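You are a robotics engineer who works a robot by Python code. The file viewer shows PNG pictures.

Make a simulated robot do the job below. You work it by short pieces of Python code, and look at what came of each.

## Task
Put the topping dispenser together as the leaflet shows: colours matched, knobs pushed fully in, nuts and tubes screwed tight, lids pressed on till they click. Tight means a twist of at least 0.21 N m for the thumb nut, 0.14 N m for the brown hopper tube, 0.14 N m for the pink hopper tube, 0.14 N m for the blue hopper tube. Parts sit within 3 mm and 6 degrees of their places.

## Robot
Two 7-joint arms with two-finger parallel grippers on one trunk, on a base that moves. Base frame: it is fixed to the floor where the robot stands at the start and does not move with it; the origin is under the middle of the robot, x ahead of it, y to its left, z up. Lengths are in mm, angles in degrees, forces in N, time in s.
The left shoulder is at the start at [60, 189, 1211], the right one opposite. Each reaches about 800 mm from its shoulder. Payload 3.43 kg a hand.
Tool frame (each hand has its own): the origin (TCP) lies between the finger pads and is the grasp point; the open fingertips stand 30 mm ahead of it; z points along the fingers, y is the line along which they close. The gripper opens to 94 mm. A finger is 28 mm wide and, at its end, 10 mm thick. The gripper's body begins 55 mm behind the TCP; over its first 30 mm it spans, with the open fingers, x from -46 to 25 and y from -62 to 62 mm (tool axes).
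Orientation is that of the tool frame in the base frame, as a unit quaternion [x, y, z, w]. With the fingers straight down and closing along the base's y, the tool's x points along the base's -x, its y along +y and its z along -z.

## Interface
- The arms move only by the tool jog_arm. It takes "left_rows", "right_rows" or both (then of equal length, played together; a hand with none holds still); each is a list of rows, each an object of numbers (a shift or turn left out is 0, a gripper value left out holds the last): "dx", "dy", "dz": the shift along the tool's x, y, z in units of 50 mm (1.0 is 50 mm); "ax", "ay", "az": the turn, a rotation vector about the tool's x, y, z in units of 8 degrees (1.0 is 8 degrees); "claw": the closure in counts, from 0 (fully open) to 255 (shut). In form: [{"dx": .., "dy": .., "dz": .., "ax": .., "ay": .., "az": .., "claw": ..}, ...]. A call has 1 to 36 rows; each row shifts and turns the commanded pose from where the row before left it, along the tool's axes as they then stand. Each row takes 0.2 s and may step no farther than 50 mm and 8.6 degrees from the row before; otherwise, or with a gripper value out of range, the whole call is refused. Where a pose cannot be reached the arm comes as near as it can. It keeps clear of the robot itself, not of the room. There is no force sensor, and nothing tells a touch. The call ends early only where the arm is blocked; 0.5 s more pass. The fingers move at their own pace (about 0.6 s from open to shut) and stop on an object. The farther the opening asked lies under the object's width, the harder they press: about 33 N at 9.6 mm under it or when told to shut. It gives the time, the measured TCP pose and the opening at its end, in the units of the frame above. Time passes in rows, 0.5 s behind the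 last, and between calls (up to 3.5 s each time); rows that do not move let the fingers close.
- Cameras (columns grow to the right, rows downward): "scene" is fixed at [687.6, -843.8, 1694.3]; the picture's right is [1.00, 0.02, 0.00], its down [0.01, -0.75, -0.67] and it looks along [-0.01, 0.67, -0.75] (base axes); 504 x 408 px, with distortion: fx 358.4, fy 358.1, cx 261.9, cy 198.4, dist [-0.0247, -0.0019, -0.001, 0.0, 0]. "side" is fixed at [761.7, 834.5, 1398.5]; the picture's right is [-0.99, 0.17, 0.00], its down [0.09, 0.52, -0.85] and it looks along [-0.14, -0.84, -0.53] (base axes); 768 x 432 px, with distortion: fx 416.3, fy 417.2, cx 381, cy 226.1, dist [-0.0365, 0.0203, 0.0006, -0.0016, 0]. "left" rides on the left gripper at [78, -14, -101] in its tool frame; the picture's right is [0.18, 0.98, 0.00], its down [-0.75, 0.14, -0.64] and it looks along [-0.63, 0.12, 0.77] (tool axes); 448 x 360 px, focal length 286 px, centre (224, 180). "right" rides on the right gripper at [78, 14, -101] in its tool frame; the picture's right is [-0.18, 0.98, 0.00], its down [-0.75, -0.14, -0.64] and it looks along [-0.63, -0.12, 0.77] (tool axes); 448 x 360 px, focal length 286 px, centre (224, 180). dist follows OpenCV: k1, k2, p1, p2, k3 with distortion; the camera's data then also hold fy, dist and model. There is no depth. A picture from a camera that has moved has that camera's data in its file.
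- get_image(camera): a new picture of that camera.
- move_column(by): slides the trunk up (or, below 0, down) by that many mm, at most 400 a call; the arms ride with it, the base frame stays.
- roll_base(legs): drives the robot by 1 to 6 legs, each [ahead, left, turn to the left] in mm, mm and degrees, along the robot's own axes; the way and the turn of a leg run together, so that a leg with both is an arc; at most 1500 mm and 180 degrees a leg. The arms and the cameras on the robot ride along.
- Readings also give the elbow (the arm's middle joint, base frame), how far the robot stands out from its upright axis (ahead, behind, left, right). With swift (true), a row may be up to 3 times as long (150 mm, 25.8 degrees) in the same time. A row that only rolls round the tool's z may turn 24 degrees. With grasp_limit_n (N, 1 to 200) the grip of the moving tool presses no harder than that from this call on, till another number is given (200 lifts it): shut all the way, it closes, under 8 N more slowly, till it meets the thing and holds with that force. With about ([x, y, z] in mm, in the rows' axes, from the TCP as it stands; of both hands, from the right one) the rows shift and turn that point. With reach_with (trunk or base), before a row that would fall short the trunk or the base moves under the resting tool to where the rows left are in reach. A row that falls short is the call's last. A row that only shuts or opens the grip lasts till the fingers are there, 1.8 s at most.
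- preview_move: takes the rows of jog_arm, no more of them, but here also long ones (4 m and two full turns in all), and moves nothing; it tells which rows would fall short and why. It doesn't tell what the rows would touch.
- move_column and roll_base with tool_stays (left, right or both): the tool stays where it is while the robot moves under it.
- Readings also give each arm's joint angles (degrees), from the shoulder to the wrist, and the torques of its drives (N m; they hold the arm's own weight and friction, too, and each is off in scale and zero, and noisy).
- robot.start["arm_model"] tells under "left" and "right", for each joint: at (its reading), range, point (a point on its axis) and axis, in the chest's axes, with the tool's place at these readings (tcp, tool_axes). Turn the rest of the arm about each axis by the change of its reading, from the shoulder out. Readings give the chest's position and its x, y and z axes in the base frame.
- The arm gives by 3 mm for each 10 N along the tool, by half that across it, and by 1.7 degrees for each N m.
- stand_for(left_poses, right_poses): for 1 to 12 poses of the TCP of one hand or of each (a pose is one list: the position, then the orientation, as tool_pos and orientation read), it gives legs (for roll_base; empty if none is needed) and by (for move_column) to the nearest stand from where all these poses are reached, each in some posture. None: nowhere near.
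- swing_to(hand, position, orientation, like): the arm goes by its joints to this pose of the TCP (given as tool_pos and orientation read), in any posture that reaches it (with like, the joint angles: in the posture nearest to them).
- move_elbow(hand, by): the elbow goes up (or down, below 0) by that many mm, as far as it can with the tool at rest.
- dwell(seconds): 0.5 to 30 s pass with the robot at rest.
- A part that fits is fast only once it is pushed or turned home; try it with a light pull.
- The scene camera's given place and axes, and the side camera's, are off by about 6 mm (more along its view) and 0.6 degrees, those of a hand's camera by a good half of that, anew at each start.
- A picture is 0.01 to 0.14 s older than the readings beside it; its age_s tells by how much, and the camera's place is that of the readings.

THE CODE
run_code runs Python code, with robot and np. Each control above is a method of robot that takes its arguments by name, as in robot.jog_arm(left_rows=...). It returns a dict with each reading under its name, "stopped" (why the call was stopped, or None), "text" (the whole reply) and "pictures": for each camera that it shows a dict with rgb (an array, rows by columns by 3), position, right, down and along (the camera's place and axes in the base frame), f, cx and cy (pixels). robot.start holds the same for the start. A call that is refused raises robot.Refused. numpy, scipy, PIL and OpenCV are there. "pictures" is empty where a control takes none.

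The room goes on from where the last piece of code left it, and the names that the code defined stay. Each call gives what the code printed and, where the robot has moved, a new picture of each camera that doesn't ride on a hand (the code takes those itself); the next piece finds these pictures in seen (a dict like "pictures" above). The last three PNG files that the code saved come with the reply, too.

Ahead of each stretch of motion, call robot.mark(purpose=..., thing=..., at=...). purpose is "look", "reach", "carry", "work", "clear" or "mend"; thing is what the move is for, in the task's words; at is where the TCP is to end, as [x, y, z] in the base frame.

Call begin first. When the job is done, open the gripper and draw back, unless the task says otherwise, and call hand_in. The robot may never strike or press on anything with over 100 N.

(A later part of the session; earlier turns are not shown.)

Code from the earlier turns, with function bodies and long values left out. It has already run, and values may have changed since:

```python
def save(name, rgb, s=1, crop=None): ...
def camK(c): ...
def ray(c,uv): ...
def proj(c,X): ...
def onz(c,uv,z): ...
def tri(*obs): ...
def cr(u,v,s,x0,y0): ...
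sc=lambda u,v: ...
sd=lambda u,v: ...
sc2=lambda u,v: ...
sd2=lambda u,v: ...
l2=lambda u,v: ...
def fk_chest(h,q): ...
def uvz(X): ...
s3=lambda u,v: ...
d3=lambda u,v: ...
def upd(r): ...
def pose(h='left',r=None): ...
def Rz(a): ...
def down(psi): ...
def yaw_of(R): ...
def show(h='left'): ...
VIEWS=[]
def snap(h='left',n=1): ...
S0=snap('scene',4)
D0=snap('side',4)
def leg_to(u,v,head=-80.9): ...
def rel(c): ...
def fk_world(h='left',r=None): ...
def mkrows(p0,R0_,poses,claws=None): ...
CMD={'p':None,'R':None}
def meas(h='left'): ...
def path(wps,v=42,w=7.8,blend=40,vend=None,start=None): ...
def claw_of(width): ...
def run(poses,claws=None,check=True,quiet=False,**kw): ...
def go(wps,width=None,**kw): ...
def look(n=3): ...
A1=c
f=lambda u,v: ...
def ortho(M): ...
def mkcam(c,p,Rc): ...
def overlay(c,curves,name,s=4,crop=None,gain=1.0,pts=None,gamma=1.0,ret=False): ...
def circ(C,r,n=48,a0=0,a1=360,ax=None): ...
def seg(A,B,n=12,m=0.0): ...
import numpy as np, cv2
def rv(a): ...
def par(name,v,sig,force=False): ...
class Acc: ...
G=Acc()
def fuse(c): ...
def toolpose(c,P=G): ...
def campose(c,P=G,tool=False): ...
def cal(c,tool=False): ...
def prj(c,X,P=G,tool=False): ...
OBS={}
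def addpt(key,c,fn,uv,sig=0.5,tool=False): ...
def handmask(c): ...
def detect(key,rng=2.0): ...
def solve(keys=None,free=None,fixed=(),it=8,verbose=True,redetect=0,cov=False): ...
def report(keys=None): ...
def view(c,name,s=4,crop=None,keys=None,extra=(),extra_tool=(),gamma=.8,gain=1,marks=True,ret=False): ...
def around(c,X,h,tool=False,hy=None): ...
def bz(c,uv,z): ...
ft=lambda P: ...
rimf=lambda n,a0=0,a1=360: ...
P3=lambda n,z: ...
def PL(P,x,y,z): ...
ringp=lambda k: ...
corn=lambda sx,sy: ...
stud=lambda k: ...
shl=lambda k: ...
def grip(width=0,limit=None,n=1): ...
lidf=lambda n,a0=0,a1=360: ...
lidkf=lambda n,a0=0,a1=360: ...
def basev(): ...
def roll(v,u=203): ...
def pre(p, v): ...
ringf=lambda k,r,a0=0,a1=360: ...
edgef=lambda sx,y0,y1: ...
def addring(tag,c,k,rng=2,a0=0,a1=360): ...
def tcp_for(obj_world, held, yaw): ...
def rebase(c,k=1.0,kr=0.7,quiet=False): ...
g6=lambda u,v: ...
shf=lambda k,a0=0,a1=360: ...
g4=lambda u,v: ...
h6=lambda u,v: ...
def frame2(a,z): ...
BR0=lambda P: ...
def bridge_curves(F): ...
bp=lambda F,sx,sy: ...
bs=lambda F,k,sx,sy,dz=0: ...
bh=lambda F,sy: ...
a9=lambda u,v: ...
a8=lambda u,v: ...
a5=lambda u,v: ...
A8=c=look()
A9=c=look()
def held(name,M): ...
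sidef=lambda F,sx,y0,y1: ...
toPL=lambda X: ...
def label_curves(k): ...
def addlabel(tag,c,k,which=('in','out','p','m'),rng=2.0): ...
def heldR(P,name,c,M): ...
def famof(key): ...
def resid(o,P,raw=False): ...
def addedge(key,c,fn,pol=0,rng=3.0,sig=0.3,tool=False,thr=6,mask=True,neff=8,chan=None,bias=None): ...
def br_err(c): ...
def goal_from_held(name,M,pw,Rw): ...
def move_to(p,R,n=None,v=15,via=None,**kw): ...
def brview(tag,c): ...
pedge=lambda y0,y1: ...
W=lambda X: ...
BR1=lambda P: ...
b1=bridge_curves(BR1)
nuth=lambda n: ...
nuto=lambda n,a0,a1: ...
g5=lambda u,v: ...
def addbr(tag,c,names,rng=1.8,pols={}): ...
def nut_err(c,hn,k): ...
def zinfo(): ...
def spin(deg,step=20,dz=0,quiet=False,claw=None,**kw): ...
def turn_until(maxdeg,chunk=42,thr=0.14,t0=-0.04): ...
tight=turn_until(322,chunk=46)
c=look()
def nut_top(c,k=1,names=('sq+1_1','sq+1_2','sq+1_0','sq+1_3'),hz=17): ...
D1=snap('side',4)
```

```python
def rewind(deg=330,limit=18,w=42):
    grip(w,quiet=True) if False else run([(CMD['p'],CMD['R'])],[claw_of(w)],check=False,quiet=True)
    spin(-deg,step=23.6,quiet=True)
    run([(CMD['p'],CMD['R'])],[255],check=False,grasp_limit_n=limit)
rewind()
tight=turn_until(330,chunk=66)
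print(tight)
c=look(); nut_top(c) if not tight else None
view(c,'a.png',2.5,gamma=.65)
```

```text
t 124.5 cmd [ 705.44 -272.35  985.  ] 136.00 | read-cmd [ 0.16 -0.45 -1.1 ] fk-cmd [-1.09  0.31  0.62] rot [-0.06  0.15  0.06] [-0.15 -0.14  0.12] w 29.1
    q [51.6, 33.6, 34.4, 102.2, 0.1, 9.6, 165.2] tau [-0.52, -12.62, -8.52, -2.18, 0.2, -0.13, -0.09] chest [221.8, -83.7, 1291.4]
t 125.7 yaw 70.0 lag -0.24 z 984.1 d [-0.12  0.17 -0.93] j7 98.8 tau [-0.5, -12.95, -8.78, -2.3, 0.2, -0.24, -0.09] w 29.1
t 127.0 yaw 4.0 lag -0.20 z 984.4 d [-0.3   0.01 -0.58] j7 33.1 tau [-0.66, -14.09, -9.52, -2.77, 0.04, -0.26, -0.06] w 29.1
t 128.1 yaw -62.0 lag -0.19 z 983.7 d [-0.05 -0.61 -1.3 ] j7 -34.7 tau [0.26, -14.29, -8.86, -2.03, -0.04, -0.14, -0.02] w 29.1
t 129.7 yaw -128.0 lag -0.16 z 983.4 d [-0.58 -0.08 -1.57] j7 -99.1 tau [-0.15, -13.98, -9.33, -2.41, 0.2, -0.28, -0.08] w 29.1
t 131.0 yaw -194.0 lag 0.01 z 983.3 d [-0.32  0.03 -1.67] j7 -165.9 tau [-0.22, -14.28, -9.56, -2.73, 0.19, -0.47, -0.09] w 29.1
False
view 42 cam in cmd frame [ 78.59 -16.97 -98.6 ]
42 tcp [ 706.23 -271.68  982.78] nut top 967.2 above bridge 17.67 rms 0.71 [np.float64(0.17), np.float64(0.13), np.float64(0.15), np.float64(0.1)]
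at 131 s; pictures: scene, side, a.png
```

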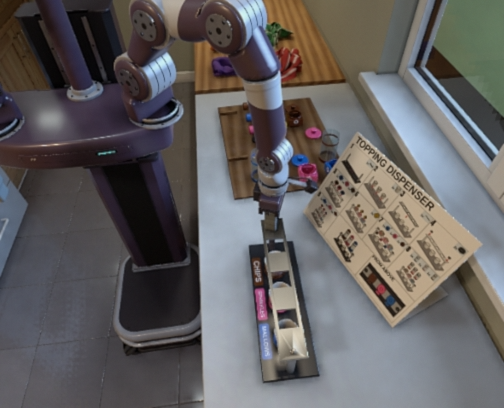

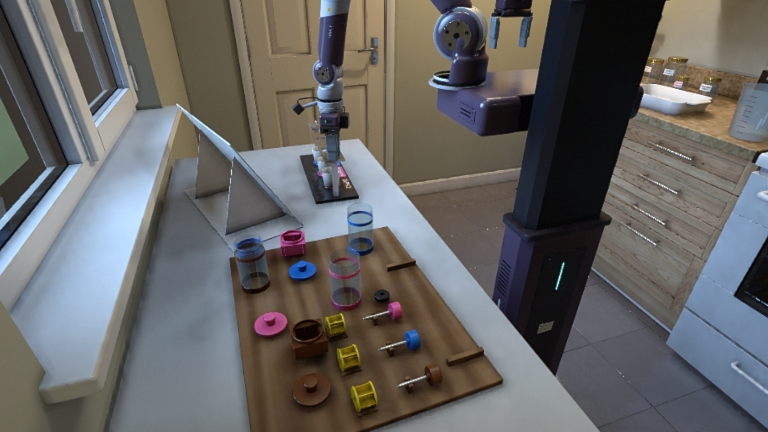

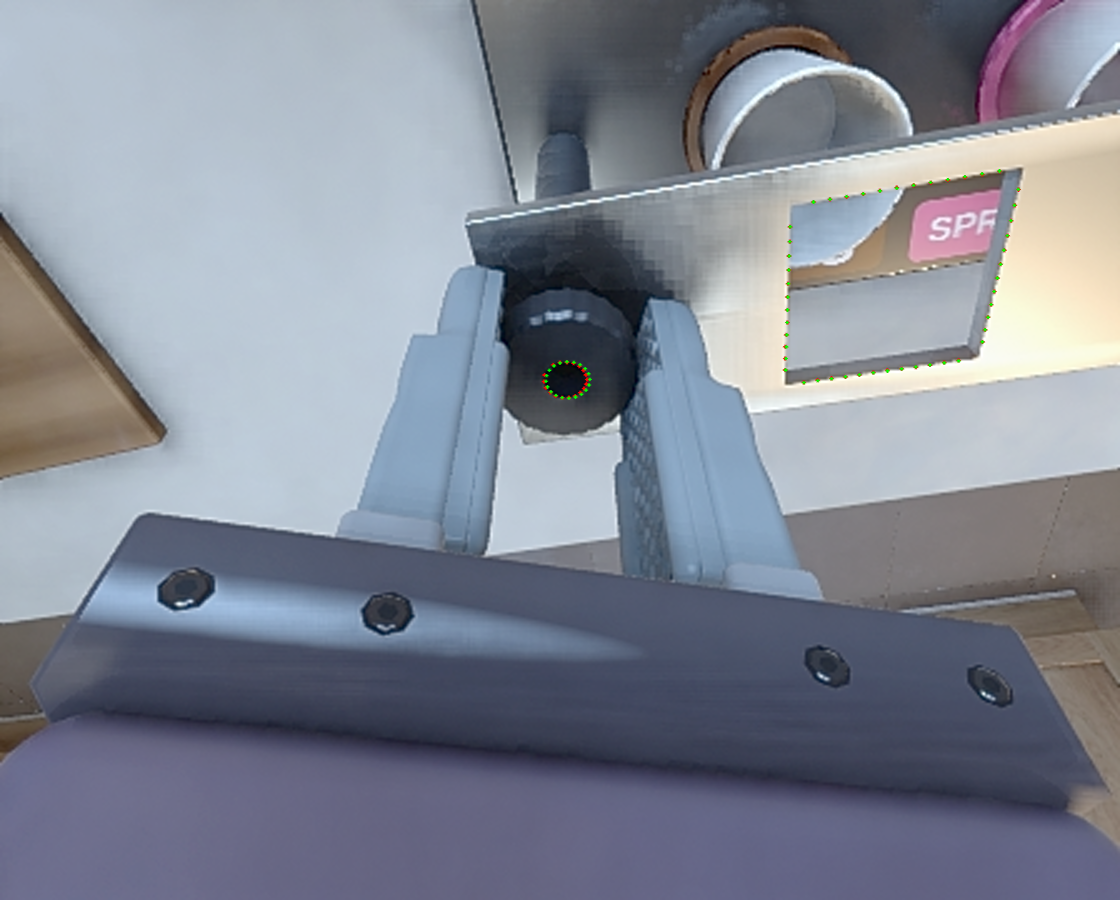

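```python
rewind()
tight=turn_until(330,chunk=41.25,thr=.12,t0=-.05)
print(tight)
c=look()
try: nut_top(c)
except Exception as e: print(e)
view(c,'a.png',2.5,gamma=.65,extra=[v[0](G) for v in b1.values()])
```

```text
t 135.8 cmd [ 705.44 -272.35  985.  ] 136.00 | read-cmd [ 0.86 -1.35 -1.8 ] fk-cmd [0.31 0.63 0.36] rot [-0.   -0.   -0.16] [0.   0.   0.03] w 27.1
    q [51.5, 32.5, 36.6, 100.5, -0.3, 10.4, 165.6] tau [-0.62, -13.22, -8.56, -2.17, 0.33, -0.07, -0.12] chest [223.4, -83.1, 1291.7]
t 136.8 yaw 94.8 lag -0.01 z 983.2 d [ 0.3  -0.72 -1.75] j7 122.4 tau [0.59, -14.12, -8.74, -2.09, 0.01, -0.4, -0.02] w 27.1
t 138.1 yaw 53.5 lag 0.04 z 983.1 d [ 0.35 -0.79 -1.85] j7 81.1 tau [0.3, -15.56, -9.49, -2.04, 0.03, -0.05, -0.01] w 27.1
t 139.0 yaw 12.2 lag -0.22 z 983.0 d [ 0.04 -0.67 -2.01] j7 39.9 tau [0.5, -14.6, -9.96, -2.52, 0.07, -0.05, -0.08] w 27.1
t 139.7 yaw -29.0 lag 0.12 z 982.9 d [-0.03 -0.51 -2.08] j7 -1.4 tau [0.69, -15.48, -10.68, -3.41, -0.13, -0.67, -0.06] w 27.1
t 140.5 yaw -70.2 lag -0.10 z 983.2 d [-0.07 -0.33 -1.76] j7 -42.3 tau [-0.42, -16.77, -10.99, -3.76, -0.02, -1.02, -0.04] w 27.1
t 141.3 yaw -111.5 lag 0.04 z 983.6 d [-0.41  0.28 -1.4 ] j7 -81.8 tau [-1.04, -15.83, -10.21, -3.09, 0.14, -0.58, -0.04] w 27.1
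t 142.2 yaw -152.8 lag 0.01 z 983.4 d [-0.09  0.14 -1.64] j7 -123.4 tau [0.31, -15.56, -10.28, -2.57, 0.19, -0.23, -0.15] w 27.1
t 143.1 yaw -194.0 lag -0.11 z 983.2 d [ 0.75  0.03 -1.84] j7 -164.3 tau [0.4, -15.03, -10.31, -3.0, -0.06, -0.24, 0.0] w 27.1
False
view 43 cam in cmd frame [ 79.29 -16.22 -99.6 ]
43 tcp [ 706.85 -271.9   982.72] nut top 966.03 above bridge 16.51 rms 0.88 [np.float64(0.22), np.float64(0.14), np.float64(0.1), np.float64(0.11)]
at 143 s; pictures: scene, side, a.png
```

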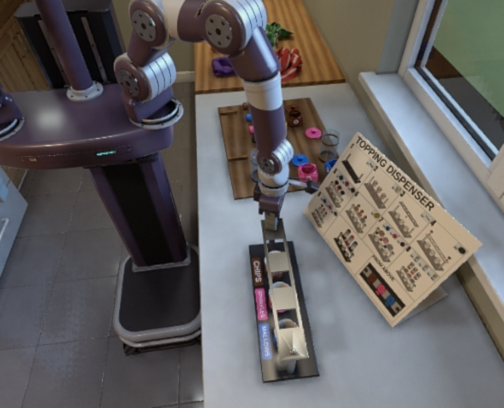

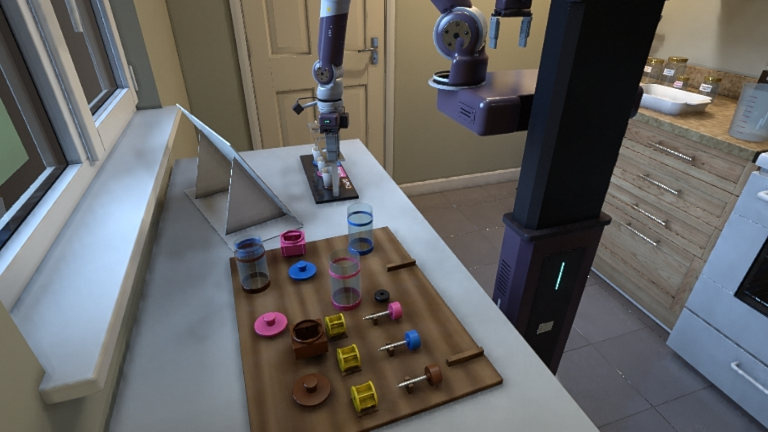

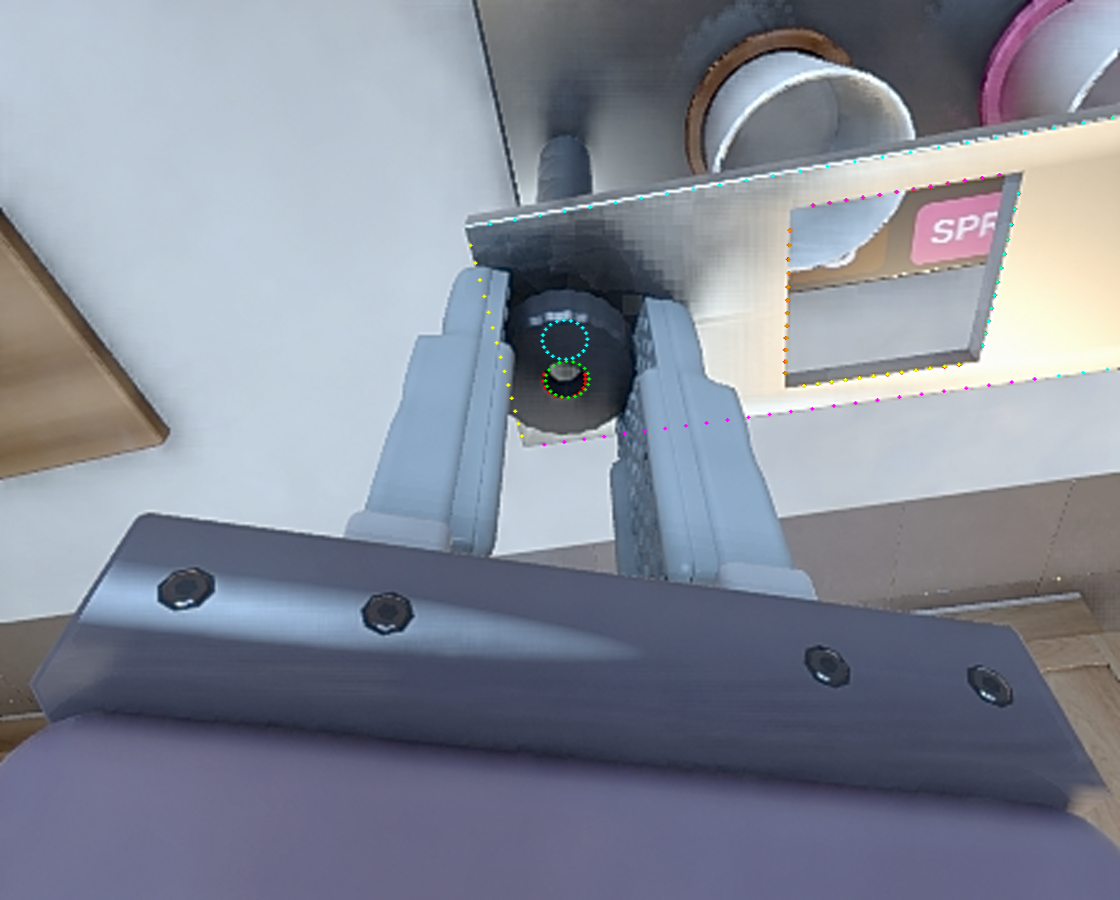

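```python
rewind()
spin(8,dz=1.2)
tight=turn_until(322,chunk=36,thr=.12,t0=-.05)
print(tight)
c=look()
view(c,'a.png',2.5,gamma=.65,extra=[v[0](G) for v in b1.values()])
```

```text
t 148.8 cmd [ 705.44 -272.35  985.  ] 136.00 | read-cmd [ 0.46 -1.35 -1.3 ] fk-cmd [ 1.35 -0.01  0.07] rot [-0.11  0.04  0.06] [-0.2  -0.09  0.12] w 28.5
    q [51.6, 33.4, 34.9, 101.8, 0.4, 9.7, 164.9] tau [-0.26, -13.78, -9.38, -2.48, 0.04, -0.17, 0.02] chest [224.3, -83.8, 1291.4]
t 149.4 yaw 128.0 lag 0.18 z 984.2 d [ 0.68 -0.65  0.39] j7 156.9 tau [-0.34, -12.89, -8.0, -1.81, 0.14, -0.36, -0.15] w 28.5
t 150.3 yaw 92.0 lag -0.39 z 984.2 d [-0.17 -1.17  0.39] j7 120.4 tau [0.21, -11.8, -7.66, -1.79, 0.03, -0.05, -0.07] w 28.5
t 151.1 yaw 56.0 lag -0.12 z 983.8 d [-0.72 -0.56  0.05] j7 84.7 tau [0.11, -12.11, -7.26, -1.36, -0.07, -0.13, -0.08] w 28.5
t 151.9 yaw 20.0 lag -0.03 z 983.7 d [-1.03 -0.37 -0.08] j7 47.9 tau [-0.59, -13.4, -8.31, -1.85, -0.06, -0.15, -0.15] w 28.5
t 152.8 yaw -16.0 lag 0.29 z 983.6 d [-1.03 -0.   -0.18] j7 13.1 tau [-0.8, -13.46, -9.18, -2.78, -0.38, -0.54, -0.26] w 27.3
True
view 44 cam in cmd frame [  78.57  -13.11 -101.1 ]
at 153 s; pictures: scene, side, a.png
```

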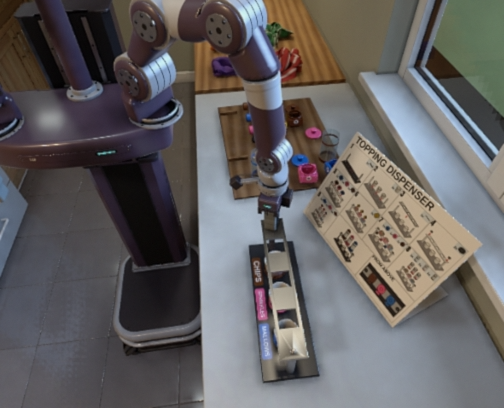

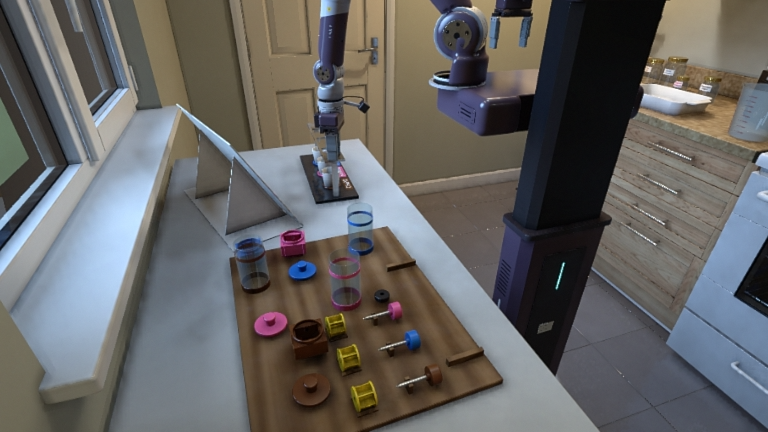

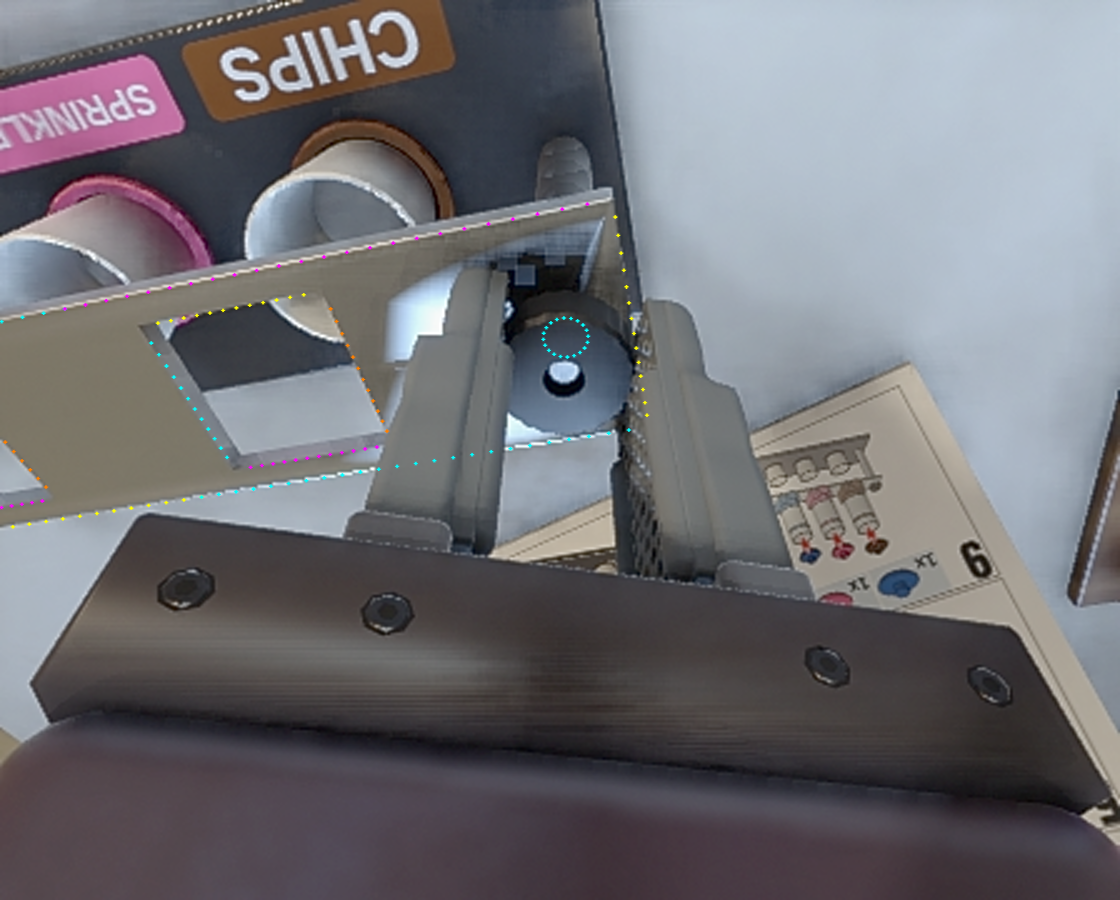

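```python
for i in range(5):
    tau,lag=spin(6,grasp_limit_n=200)
    if tau<-0.40: break
c=look()
view(c,'a.png',2.5,gamma=.65,extra=[v[0](G) for v in b1.values()]+[fn(G) for k in(0,1) for fn in label_curves(k).values()])
```

```text
t 153.5 yaw -22.0 lag 0.48 z 983.4 d [-1.18  0.16 -0.36] j7 7.4 tau [-0.45, -13.89, -9.26, -2.91, -0.48, -0.83, -0.4] w 26.9
t 154.1 yaw -28.0 lag 1.31 z 983.5 d [-1.08  0.24 -0.29] j7 2.7 tau [-0.63, -14.38, -9.21, -2.84, -0.71, -0.72, -0.48] w 26.9
view 45 cam in cmd frame [  78.08  -14.27 -100.6 ]
at 154 s; pictures: scene, side, a.png
```

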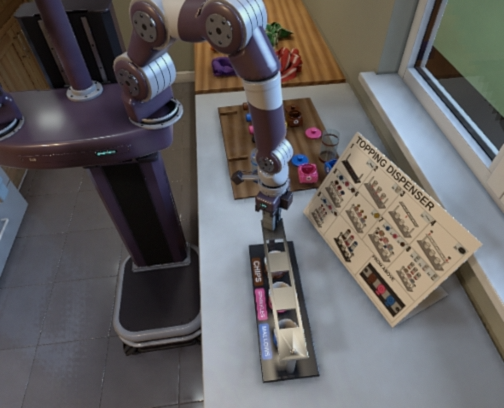

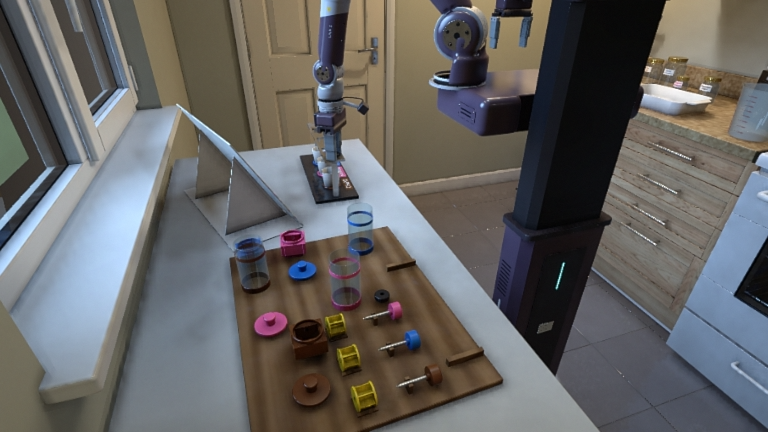

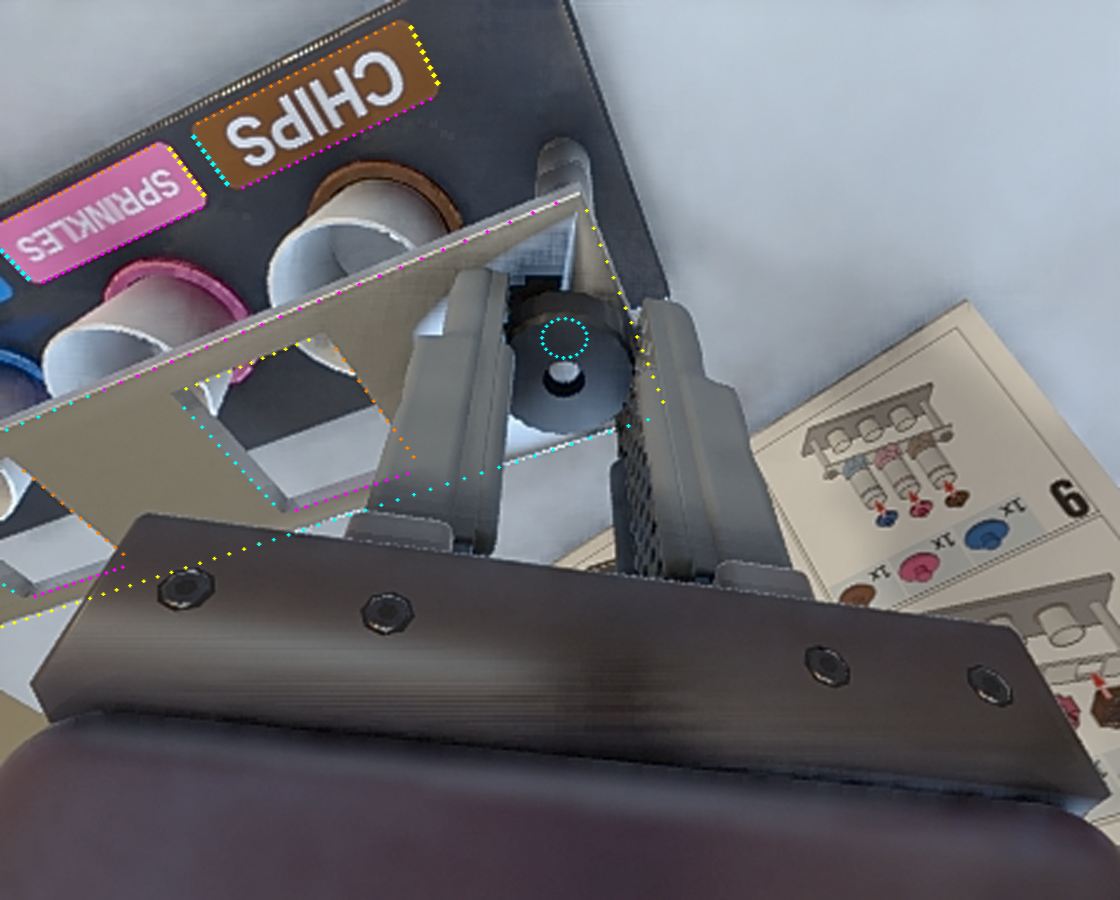

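```python
print('pink top',tri((cal(A1),f(785,272)),(cal(D0),sd(497,272))), 'pink band',tri((cal(A1),f(772,246)),(cal(D0),sd(499,312))),'pink foot',tri((cal(A1),f(737,186)),(cal(D0),sd(506,433))))
print('blue top',tri((cal(A1),f(283,137)),(cal(D0),sd(560,78))), 'band',tri((cal(A1),f(302,118)),(cal(D0),sd(561,113))))
print('brown band',tri((cal(S0),sc(879,385)),(cal(D0),sd(119,250))),'foot',tri((cal(A1),f(571,470)),(cal(D0),sd(143,368))))
par('tubeP',[722,200],5); par('tubeB',[665,5],5); par('tubeC',[905,125],5)
view(A8,'a.png',8,(35,50,165,125),marks=False)
view(A9,'b.png',8,(0,70,125,245),marks=False)
view(A1,'c.png',8,(260,35,360,145),marks=False)
```

```text
pink top (array([720.92, 196.56, 938.18]), [0.8, 0.4]) pink band (array([720.83, 196.77, 914.72]), [1.0, 0.5]) pink foot (array([721.59, 197.07, 839.55]), [0.1, 0.0])
blue top (array([668.09,  15.22, 938.64]), [0.7, 0.2]) band (array([668.05,  15.34, 915.7 ]), [0.7, 0.3])
brown band (array([907.14, 114.59, 916.65]), [0.2, 0.4]) foot (array([906.47, 113.88, 839.95]), [0.0, 0.0])
at 154 s; pictures: a.png, b.png, c.png
```

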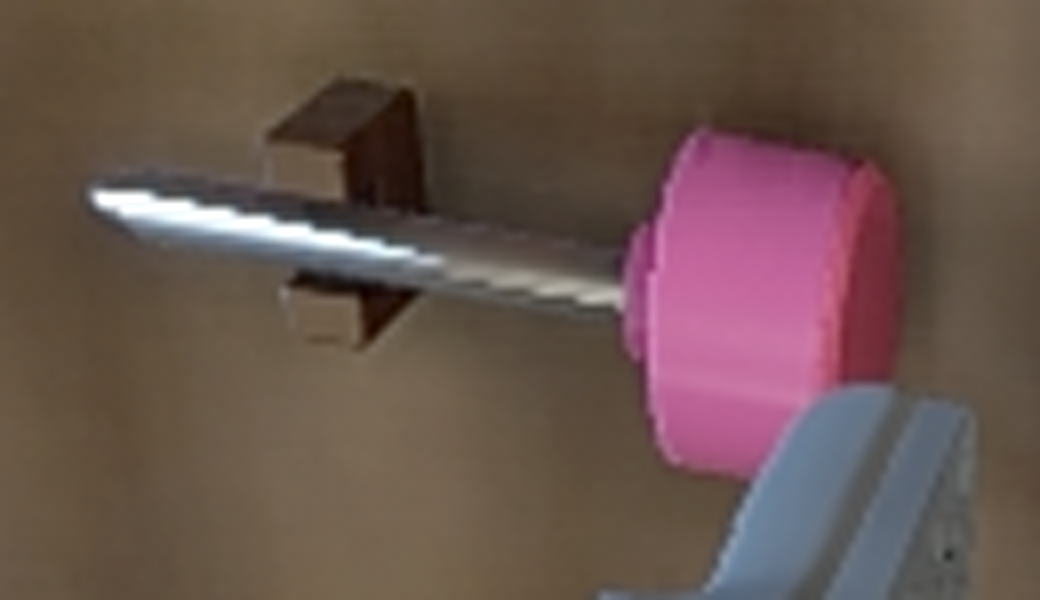

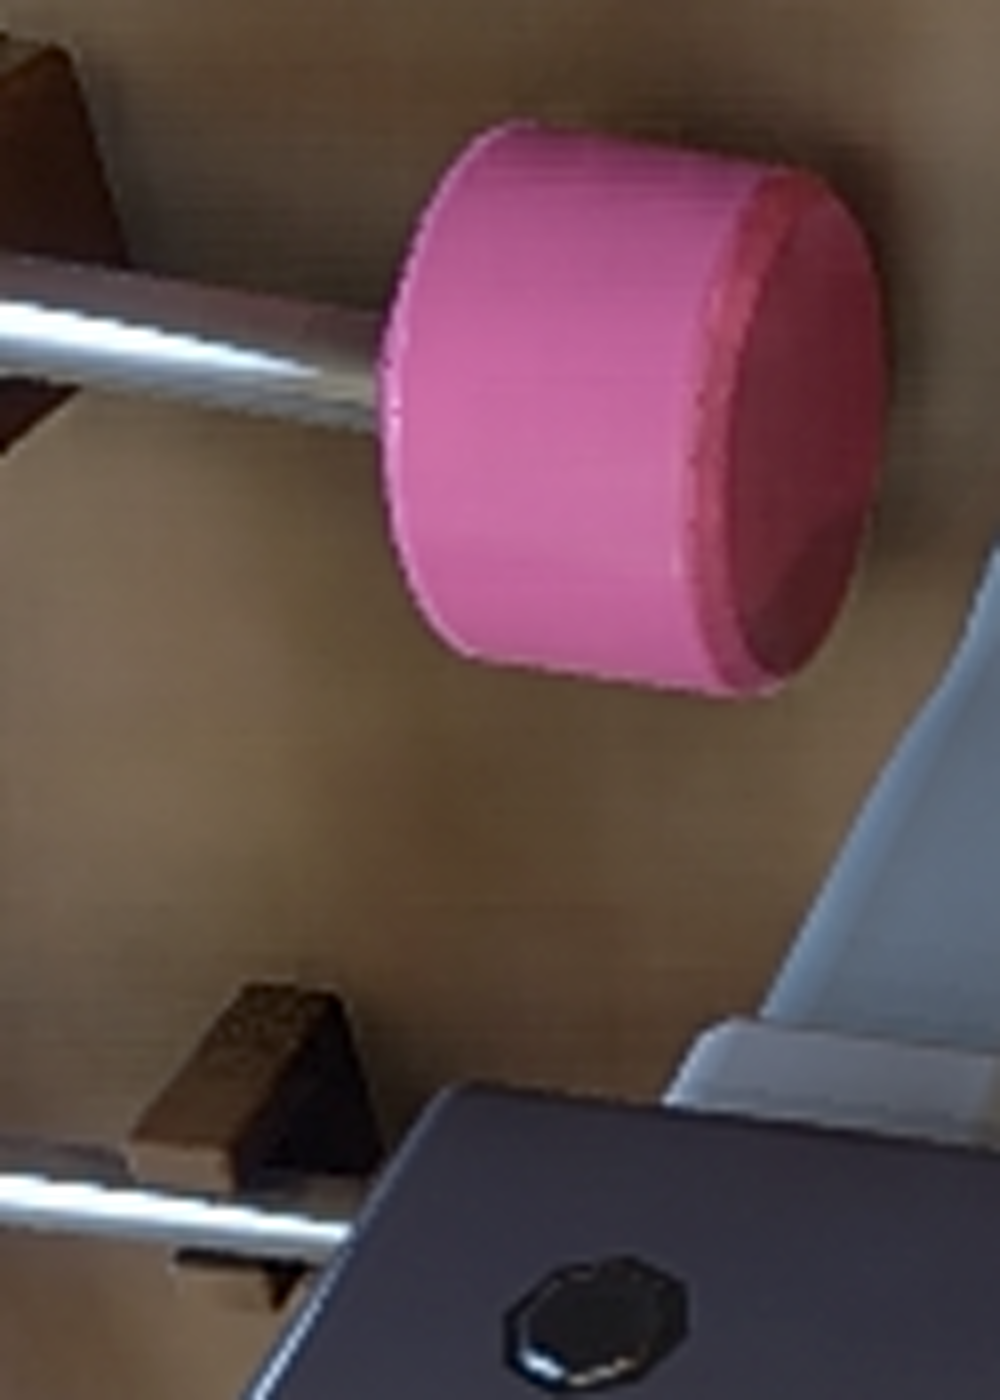

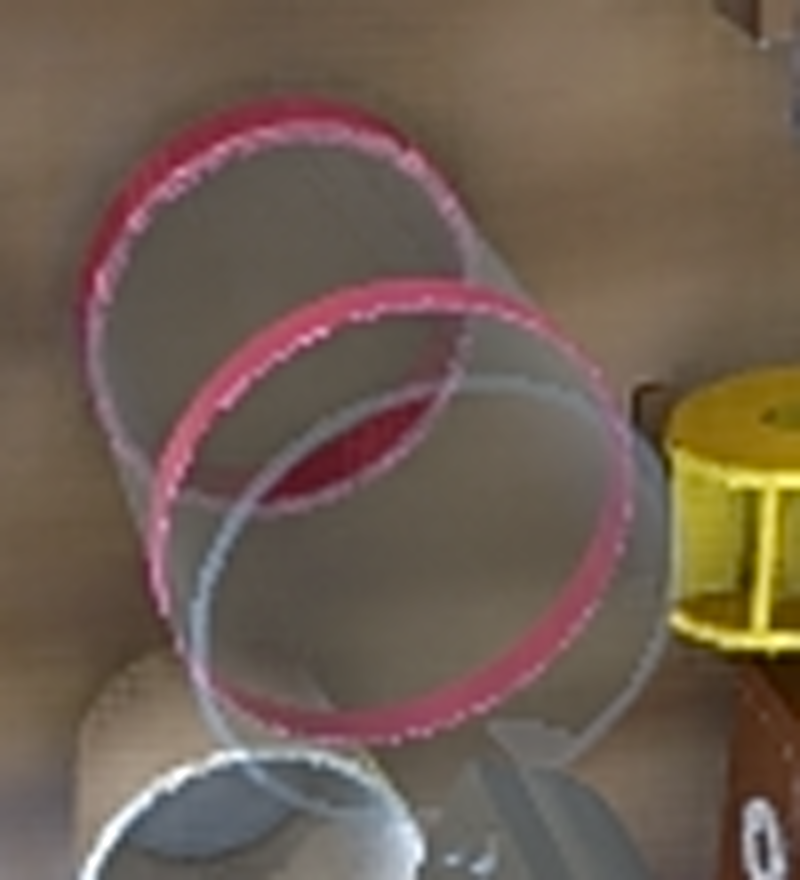

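```python
print(bz(A9,cr(805,440,8,0,70),847), bz(A8,cr(85,195,8,35,50),847))
robot.mark(purpose='clear',thing='thumb nut',at=[705,-272,1040])
grip(40)
x,y,_=CMD['p']; y0=CMD['yaw']
go([((x,y,1015),y0),((x-5,y+40,1040),y0+25)],blend=20,vend=14)
C1=c=look()
view(c,'b.png',2.5,gamma=.65,extra=[v[0](G) for v in b1.values()])
x,y=G['nut2']
robot.mark(purpose='reach',thing='thumb nut',at=[float(x),float(y),865])
roll(-40)
go([((668,90,1030),140),((x+8,y-3,990),160),((x+8,y-3,935),160)],blend=40,vend=8)
A12=c=look()
view(c,'a.png',3,extra=[nuth('nut2')(G),nuto('nut2',0,360)(G)],gamma=.7)
```

```text
[625.37 254.04 847.  ] [697.19 269.43 847.  ]
t 155.0 cmd [ 705.44 -272.35  983.8 ] -28.00 | read-cmd [ 0.66 -0.25 -1.6 ] fk-cmd [-1.08 -0.6   0.64] rot [-0.11  0.03  0.09] [-0.17 -0.01  0.01] w 39.9
    q [51.6, 32.7, 36.4, 100.7, 0.6, 10.1, 0.6] tau [-0.4, -12.39, -8.27, -1.83, -0.01, 0.03, -0.01] chest [222.1, -84.3, 1291.4]
t 156.5 cmd [ 700.44 -232.35 1040.  ] -3.00 | read-cmd [ 0.76 -2.75 -1.2 ] fk-cmd [-0.61 -0.93  0.61] rot [-0.12 -0.34  0.14] [-0.26 -0.31  0.11] w 39.9
    q [57.6, 20.9, 35.1, 110.2, 0.3, 13.4, 20.0] tau [-0.22, -10.84, -8.28, -2.02, 0.01, 0.02, -0.05] chest [222.1, -84.1, 1291.4]
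view 46 cam in cmd frame [ 77.2  -14.21 -99.2 ]
t 158.2 rolled [-77.9, -4.6, -0.2] base uv [205.12 -38.32] -80.7 cmd [ 682.88 -159.04 1040.  ] -3.09 zread 1039.0 1038.7227141336703 w 39.9
t 164.5 cmd [658.17 201.75 935.  ] 160.00 | read-cmd [ 3.53 -1.65 -1.9 ] fk-cmd [ 2.69  1.   -0.91] rot [-0.13 -0.09 -0.15] [-0.17 -0.31 -0.03] w 39.9
    q [123.6, 45.3, 33.0, 93.0, 1.9, 8.5, 115.5] tau [-0.14, -14.81, -7.89, -1.38, 0.08, -0.12, -0.06] chest [206.4, -5.2, 1291.5]
view 47 cam in cmd frame [ 81.11 -15.53 -98.7 ]
at 165 s; pictures: scene, side, b.png, a.png
```

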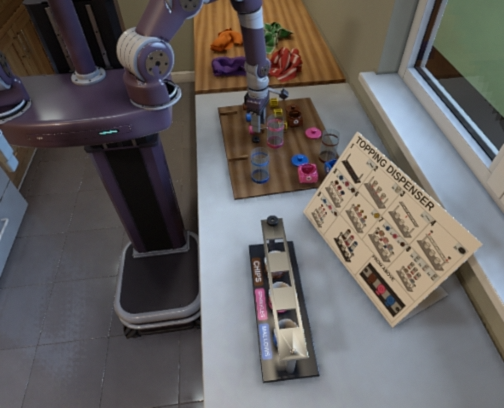

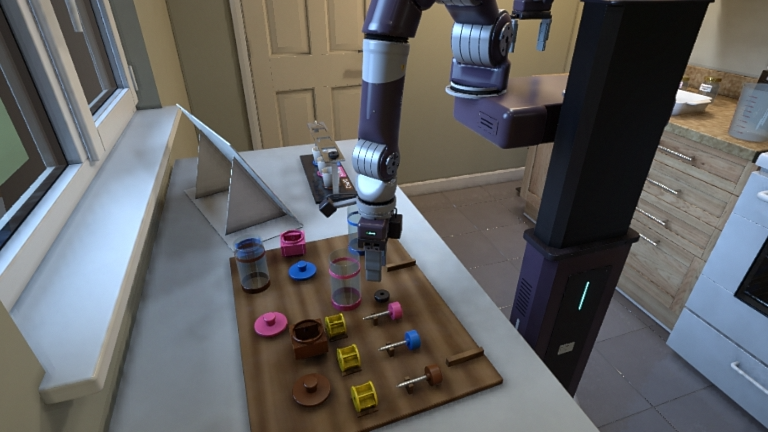

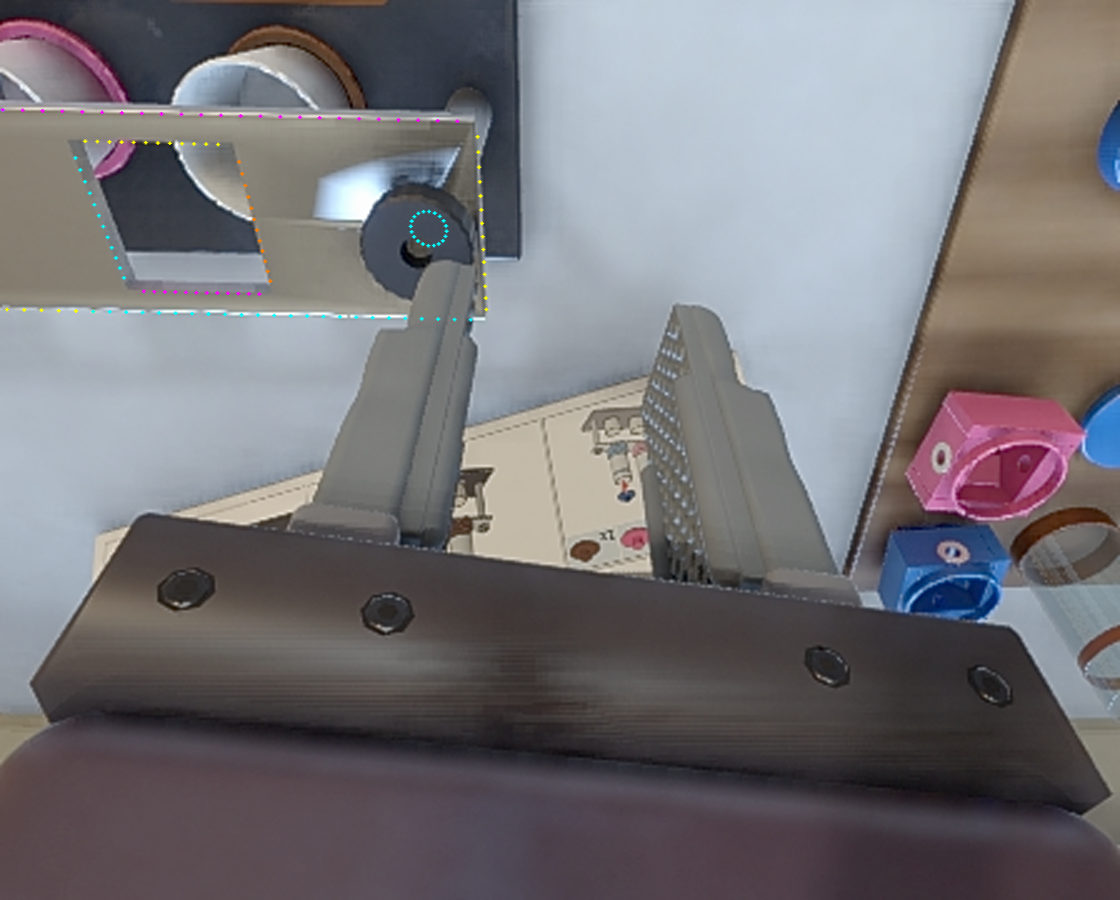

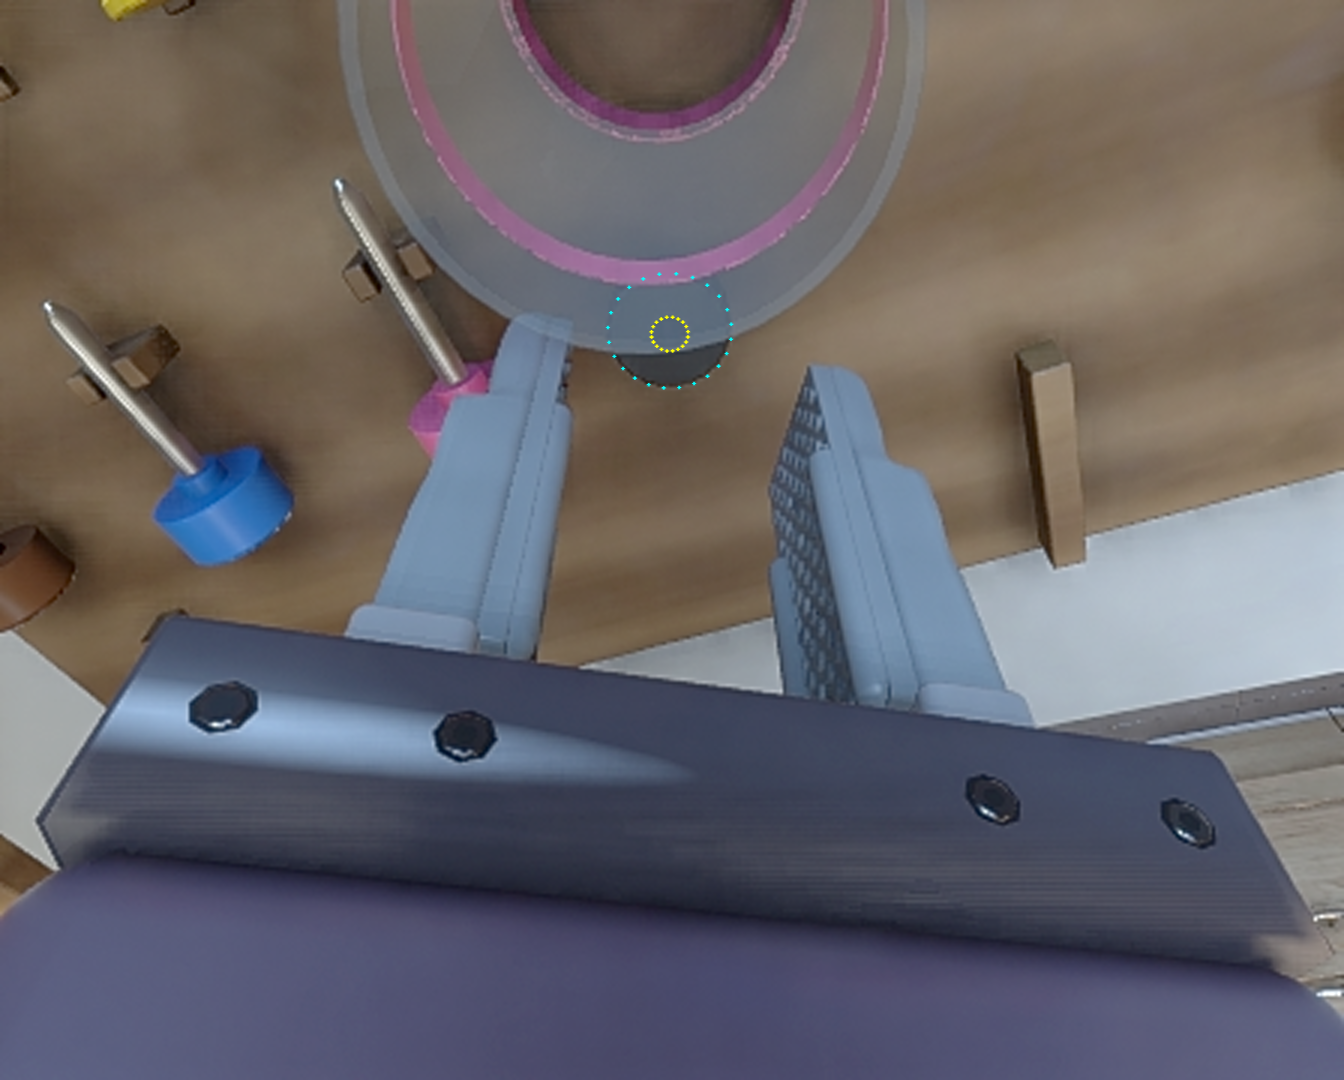

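```python
D1=snap('side',4); p,R=toolpose(A12); pc,_=campose(A12)
view(D1,'a.png',10,(305,165,415,290),marks=False,extra=[pc,pc-[0,0,20],pc-[0,0,31],circ([721,197,938.3],30),p+np.array([[x_,y_,-55] for x_ in(-46,25) for y_ in(-62,62)])@R.T])
```

```text
at 165 s; pictures: a.png
```

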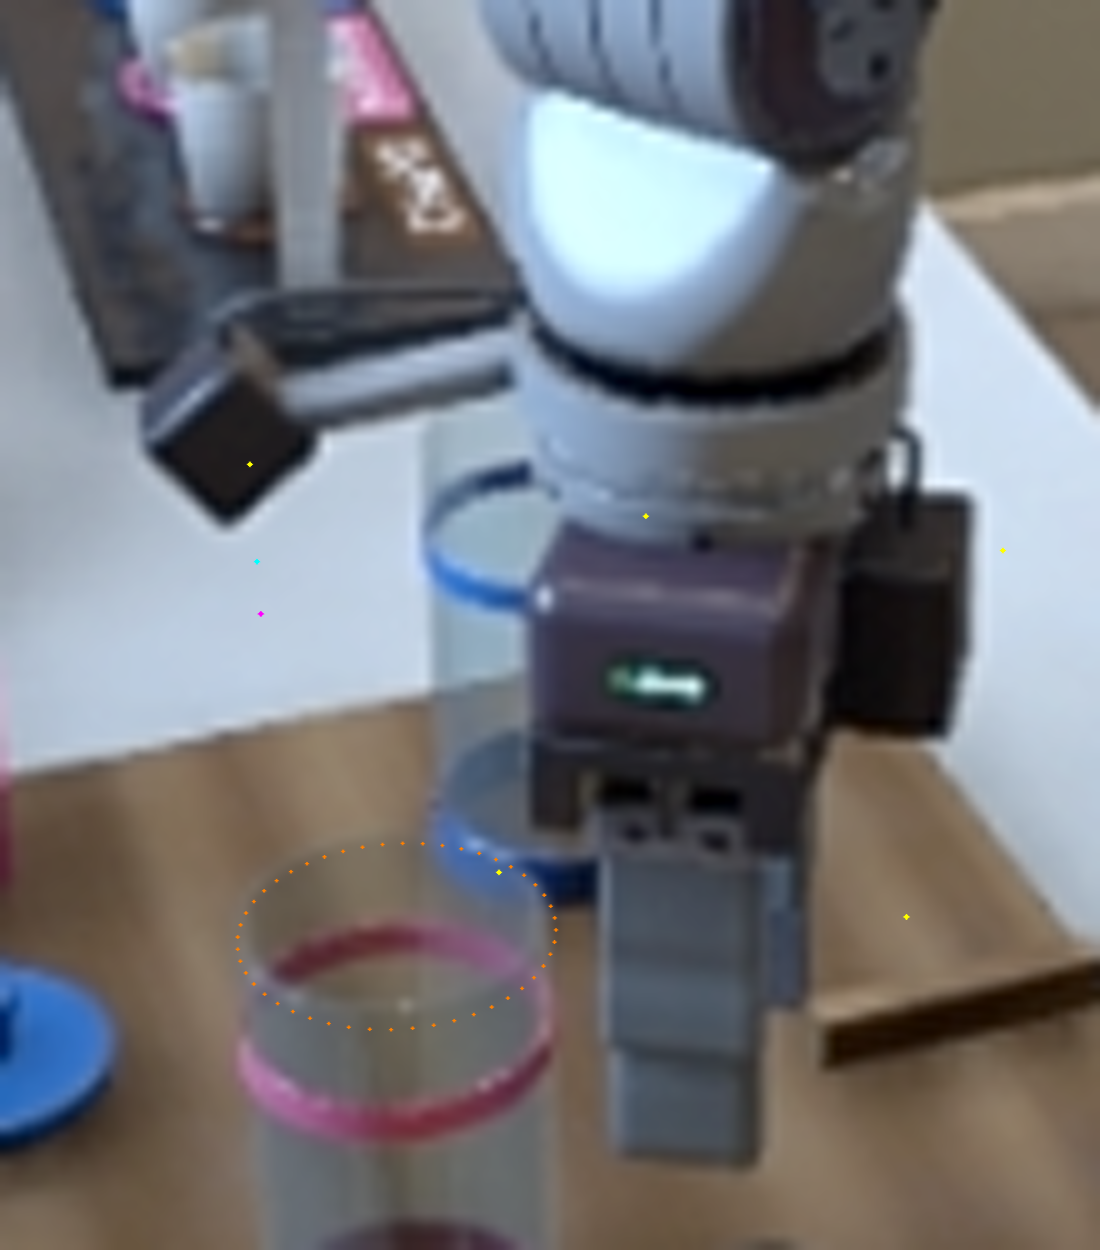

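```python
addedge('nutoA12',A12,nuto('nut2',110,210),pol=0,rng=2)
solve(['nutoA12'],free=['v47'],redetect=1)
rebase(A12,.75,.3)
x,y=G['nut2']
go([((x,y,905),152),((x,y,865.5),152)],blend=12,v=25,vend=6,width=38)
grip(0,200)
A13=c=look()
par('h_n2',[0,0,17.5],[2,.15,2])
addedge('hn2',A13,lambda P:circ(P['h_n2'],P['nutHR'],20)[::-1],pol=-1,rng=4,tool=True,bias='b_nut',neff=6,thr=3)
OBS['con_n2']=dict(kind='con',fn=lambda P:(lambda p,R:(p+R@P['h_n2'])[2]-P['nutZ'])(*toolpose(A13,P)),sig=.1)
solve(['hn2','con_n2'],free=['h_n2','v%d'%A13['id']],redetect=2)
view(c,'a.png',5,(120,30,340,230),extra_tool=[circ(G['h_n2']+[0,0,.5],G['nutR'])],gamma=.55)
```

```text
v47 [-0.26, -0.17, 0.13, -0.01, 0.01, 0.0] +- [0.27, 0.2, 0.44, 0.07, 0.07, 0.07]
rebase [ 3.23 -0.49 -1.96] [-0.2  -0.16 -0.1 ]
t 166.0 cmd [650.17 204.75 865.5 ] 152.00 | read-cmd [-0.47 -2.05 -0.8 ] fk-cmd [-0.55 -0.   -0.13] rot [-0.17 -0.19 -0.13] [-0.22 -0.23 -0.11] w 37.9
    q [125.1, 57.0, 34.9, 84.1, 3.9, 3.9, 103.9] tau [0.08, -15.4, -7.28, -1.09, 0.16, -0.14, -0.07] chest [206.4, -5.1, 1291.5]
t 166.6 cmd [650.17 204.75 865.5 ] 152.00 | read-cmd [ 0.93 -0.65 -1.1 ] fk-cmd [-0.31  1.13  0.38] rot [-0.17 -0.19 -0.13] [-0.22 -0.24 -0.11] w 27.0
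    q [125.2, 57.0, 34.8, 84.0, 3.7, 4.1, 104.0] tau [-0.19, -14.46, -7.65, -1.24, 0.03, -0.13, 0.0] chest [206.3, -5.1, 1291.5]
view 49 cam in cmd frame [  77.41  -15.51 -100.4 ]
h_n2 [-0.0, -0.0, 17.72] +- [2.0, 0.15, 0.49]
v49 [0.0, 0.0, -0.01, 0.0, 0.0, 0.0] +- [0.5, 0.5, 0.49, 0.07, 0.07, 0.07]
at 167 s; pictures: scene, side, a.png
```

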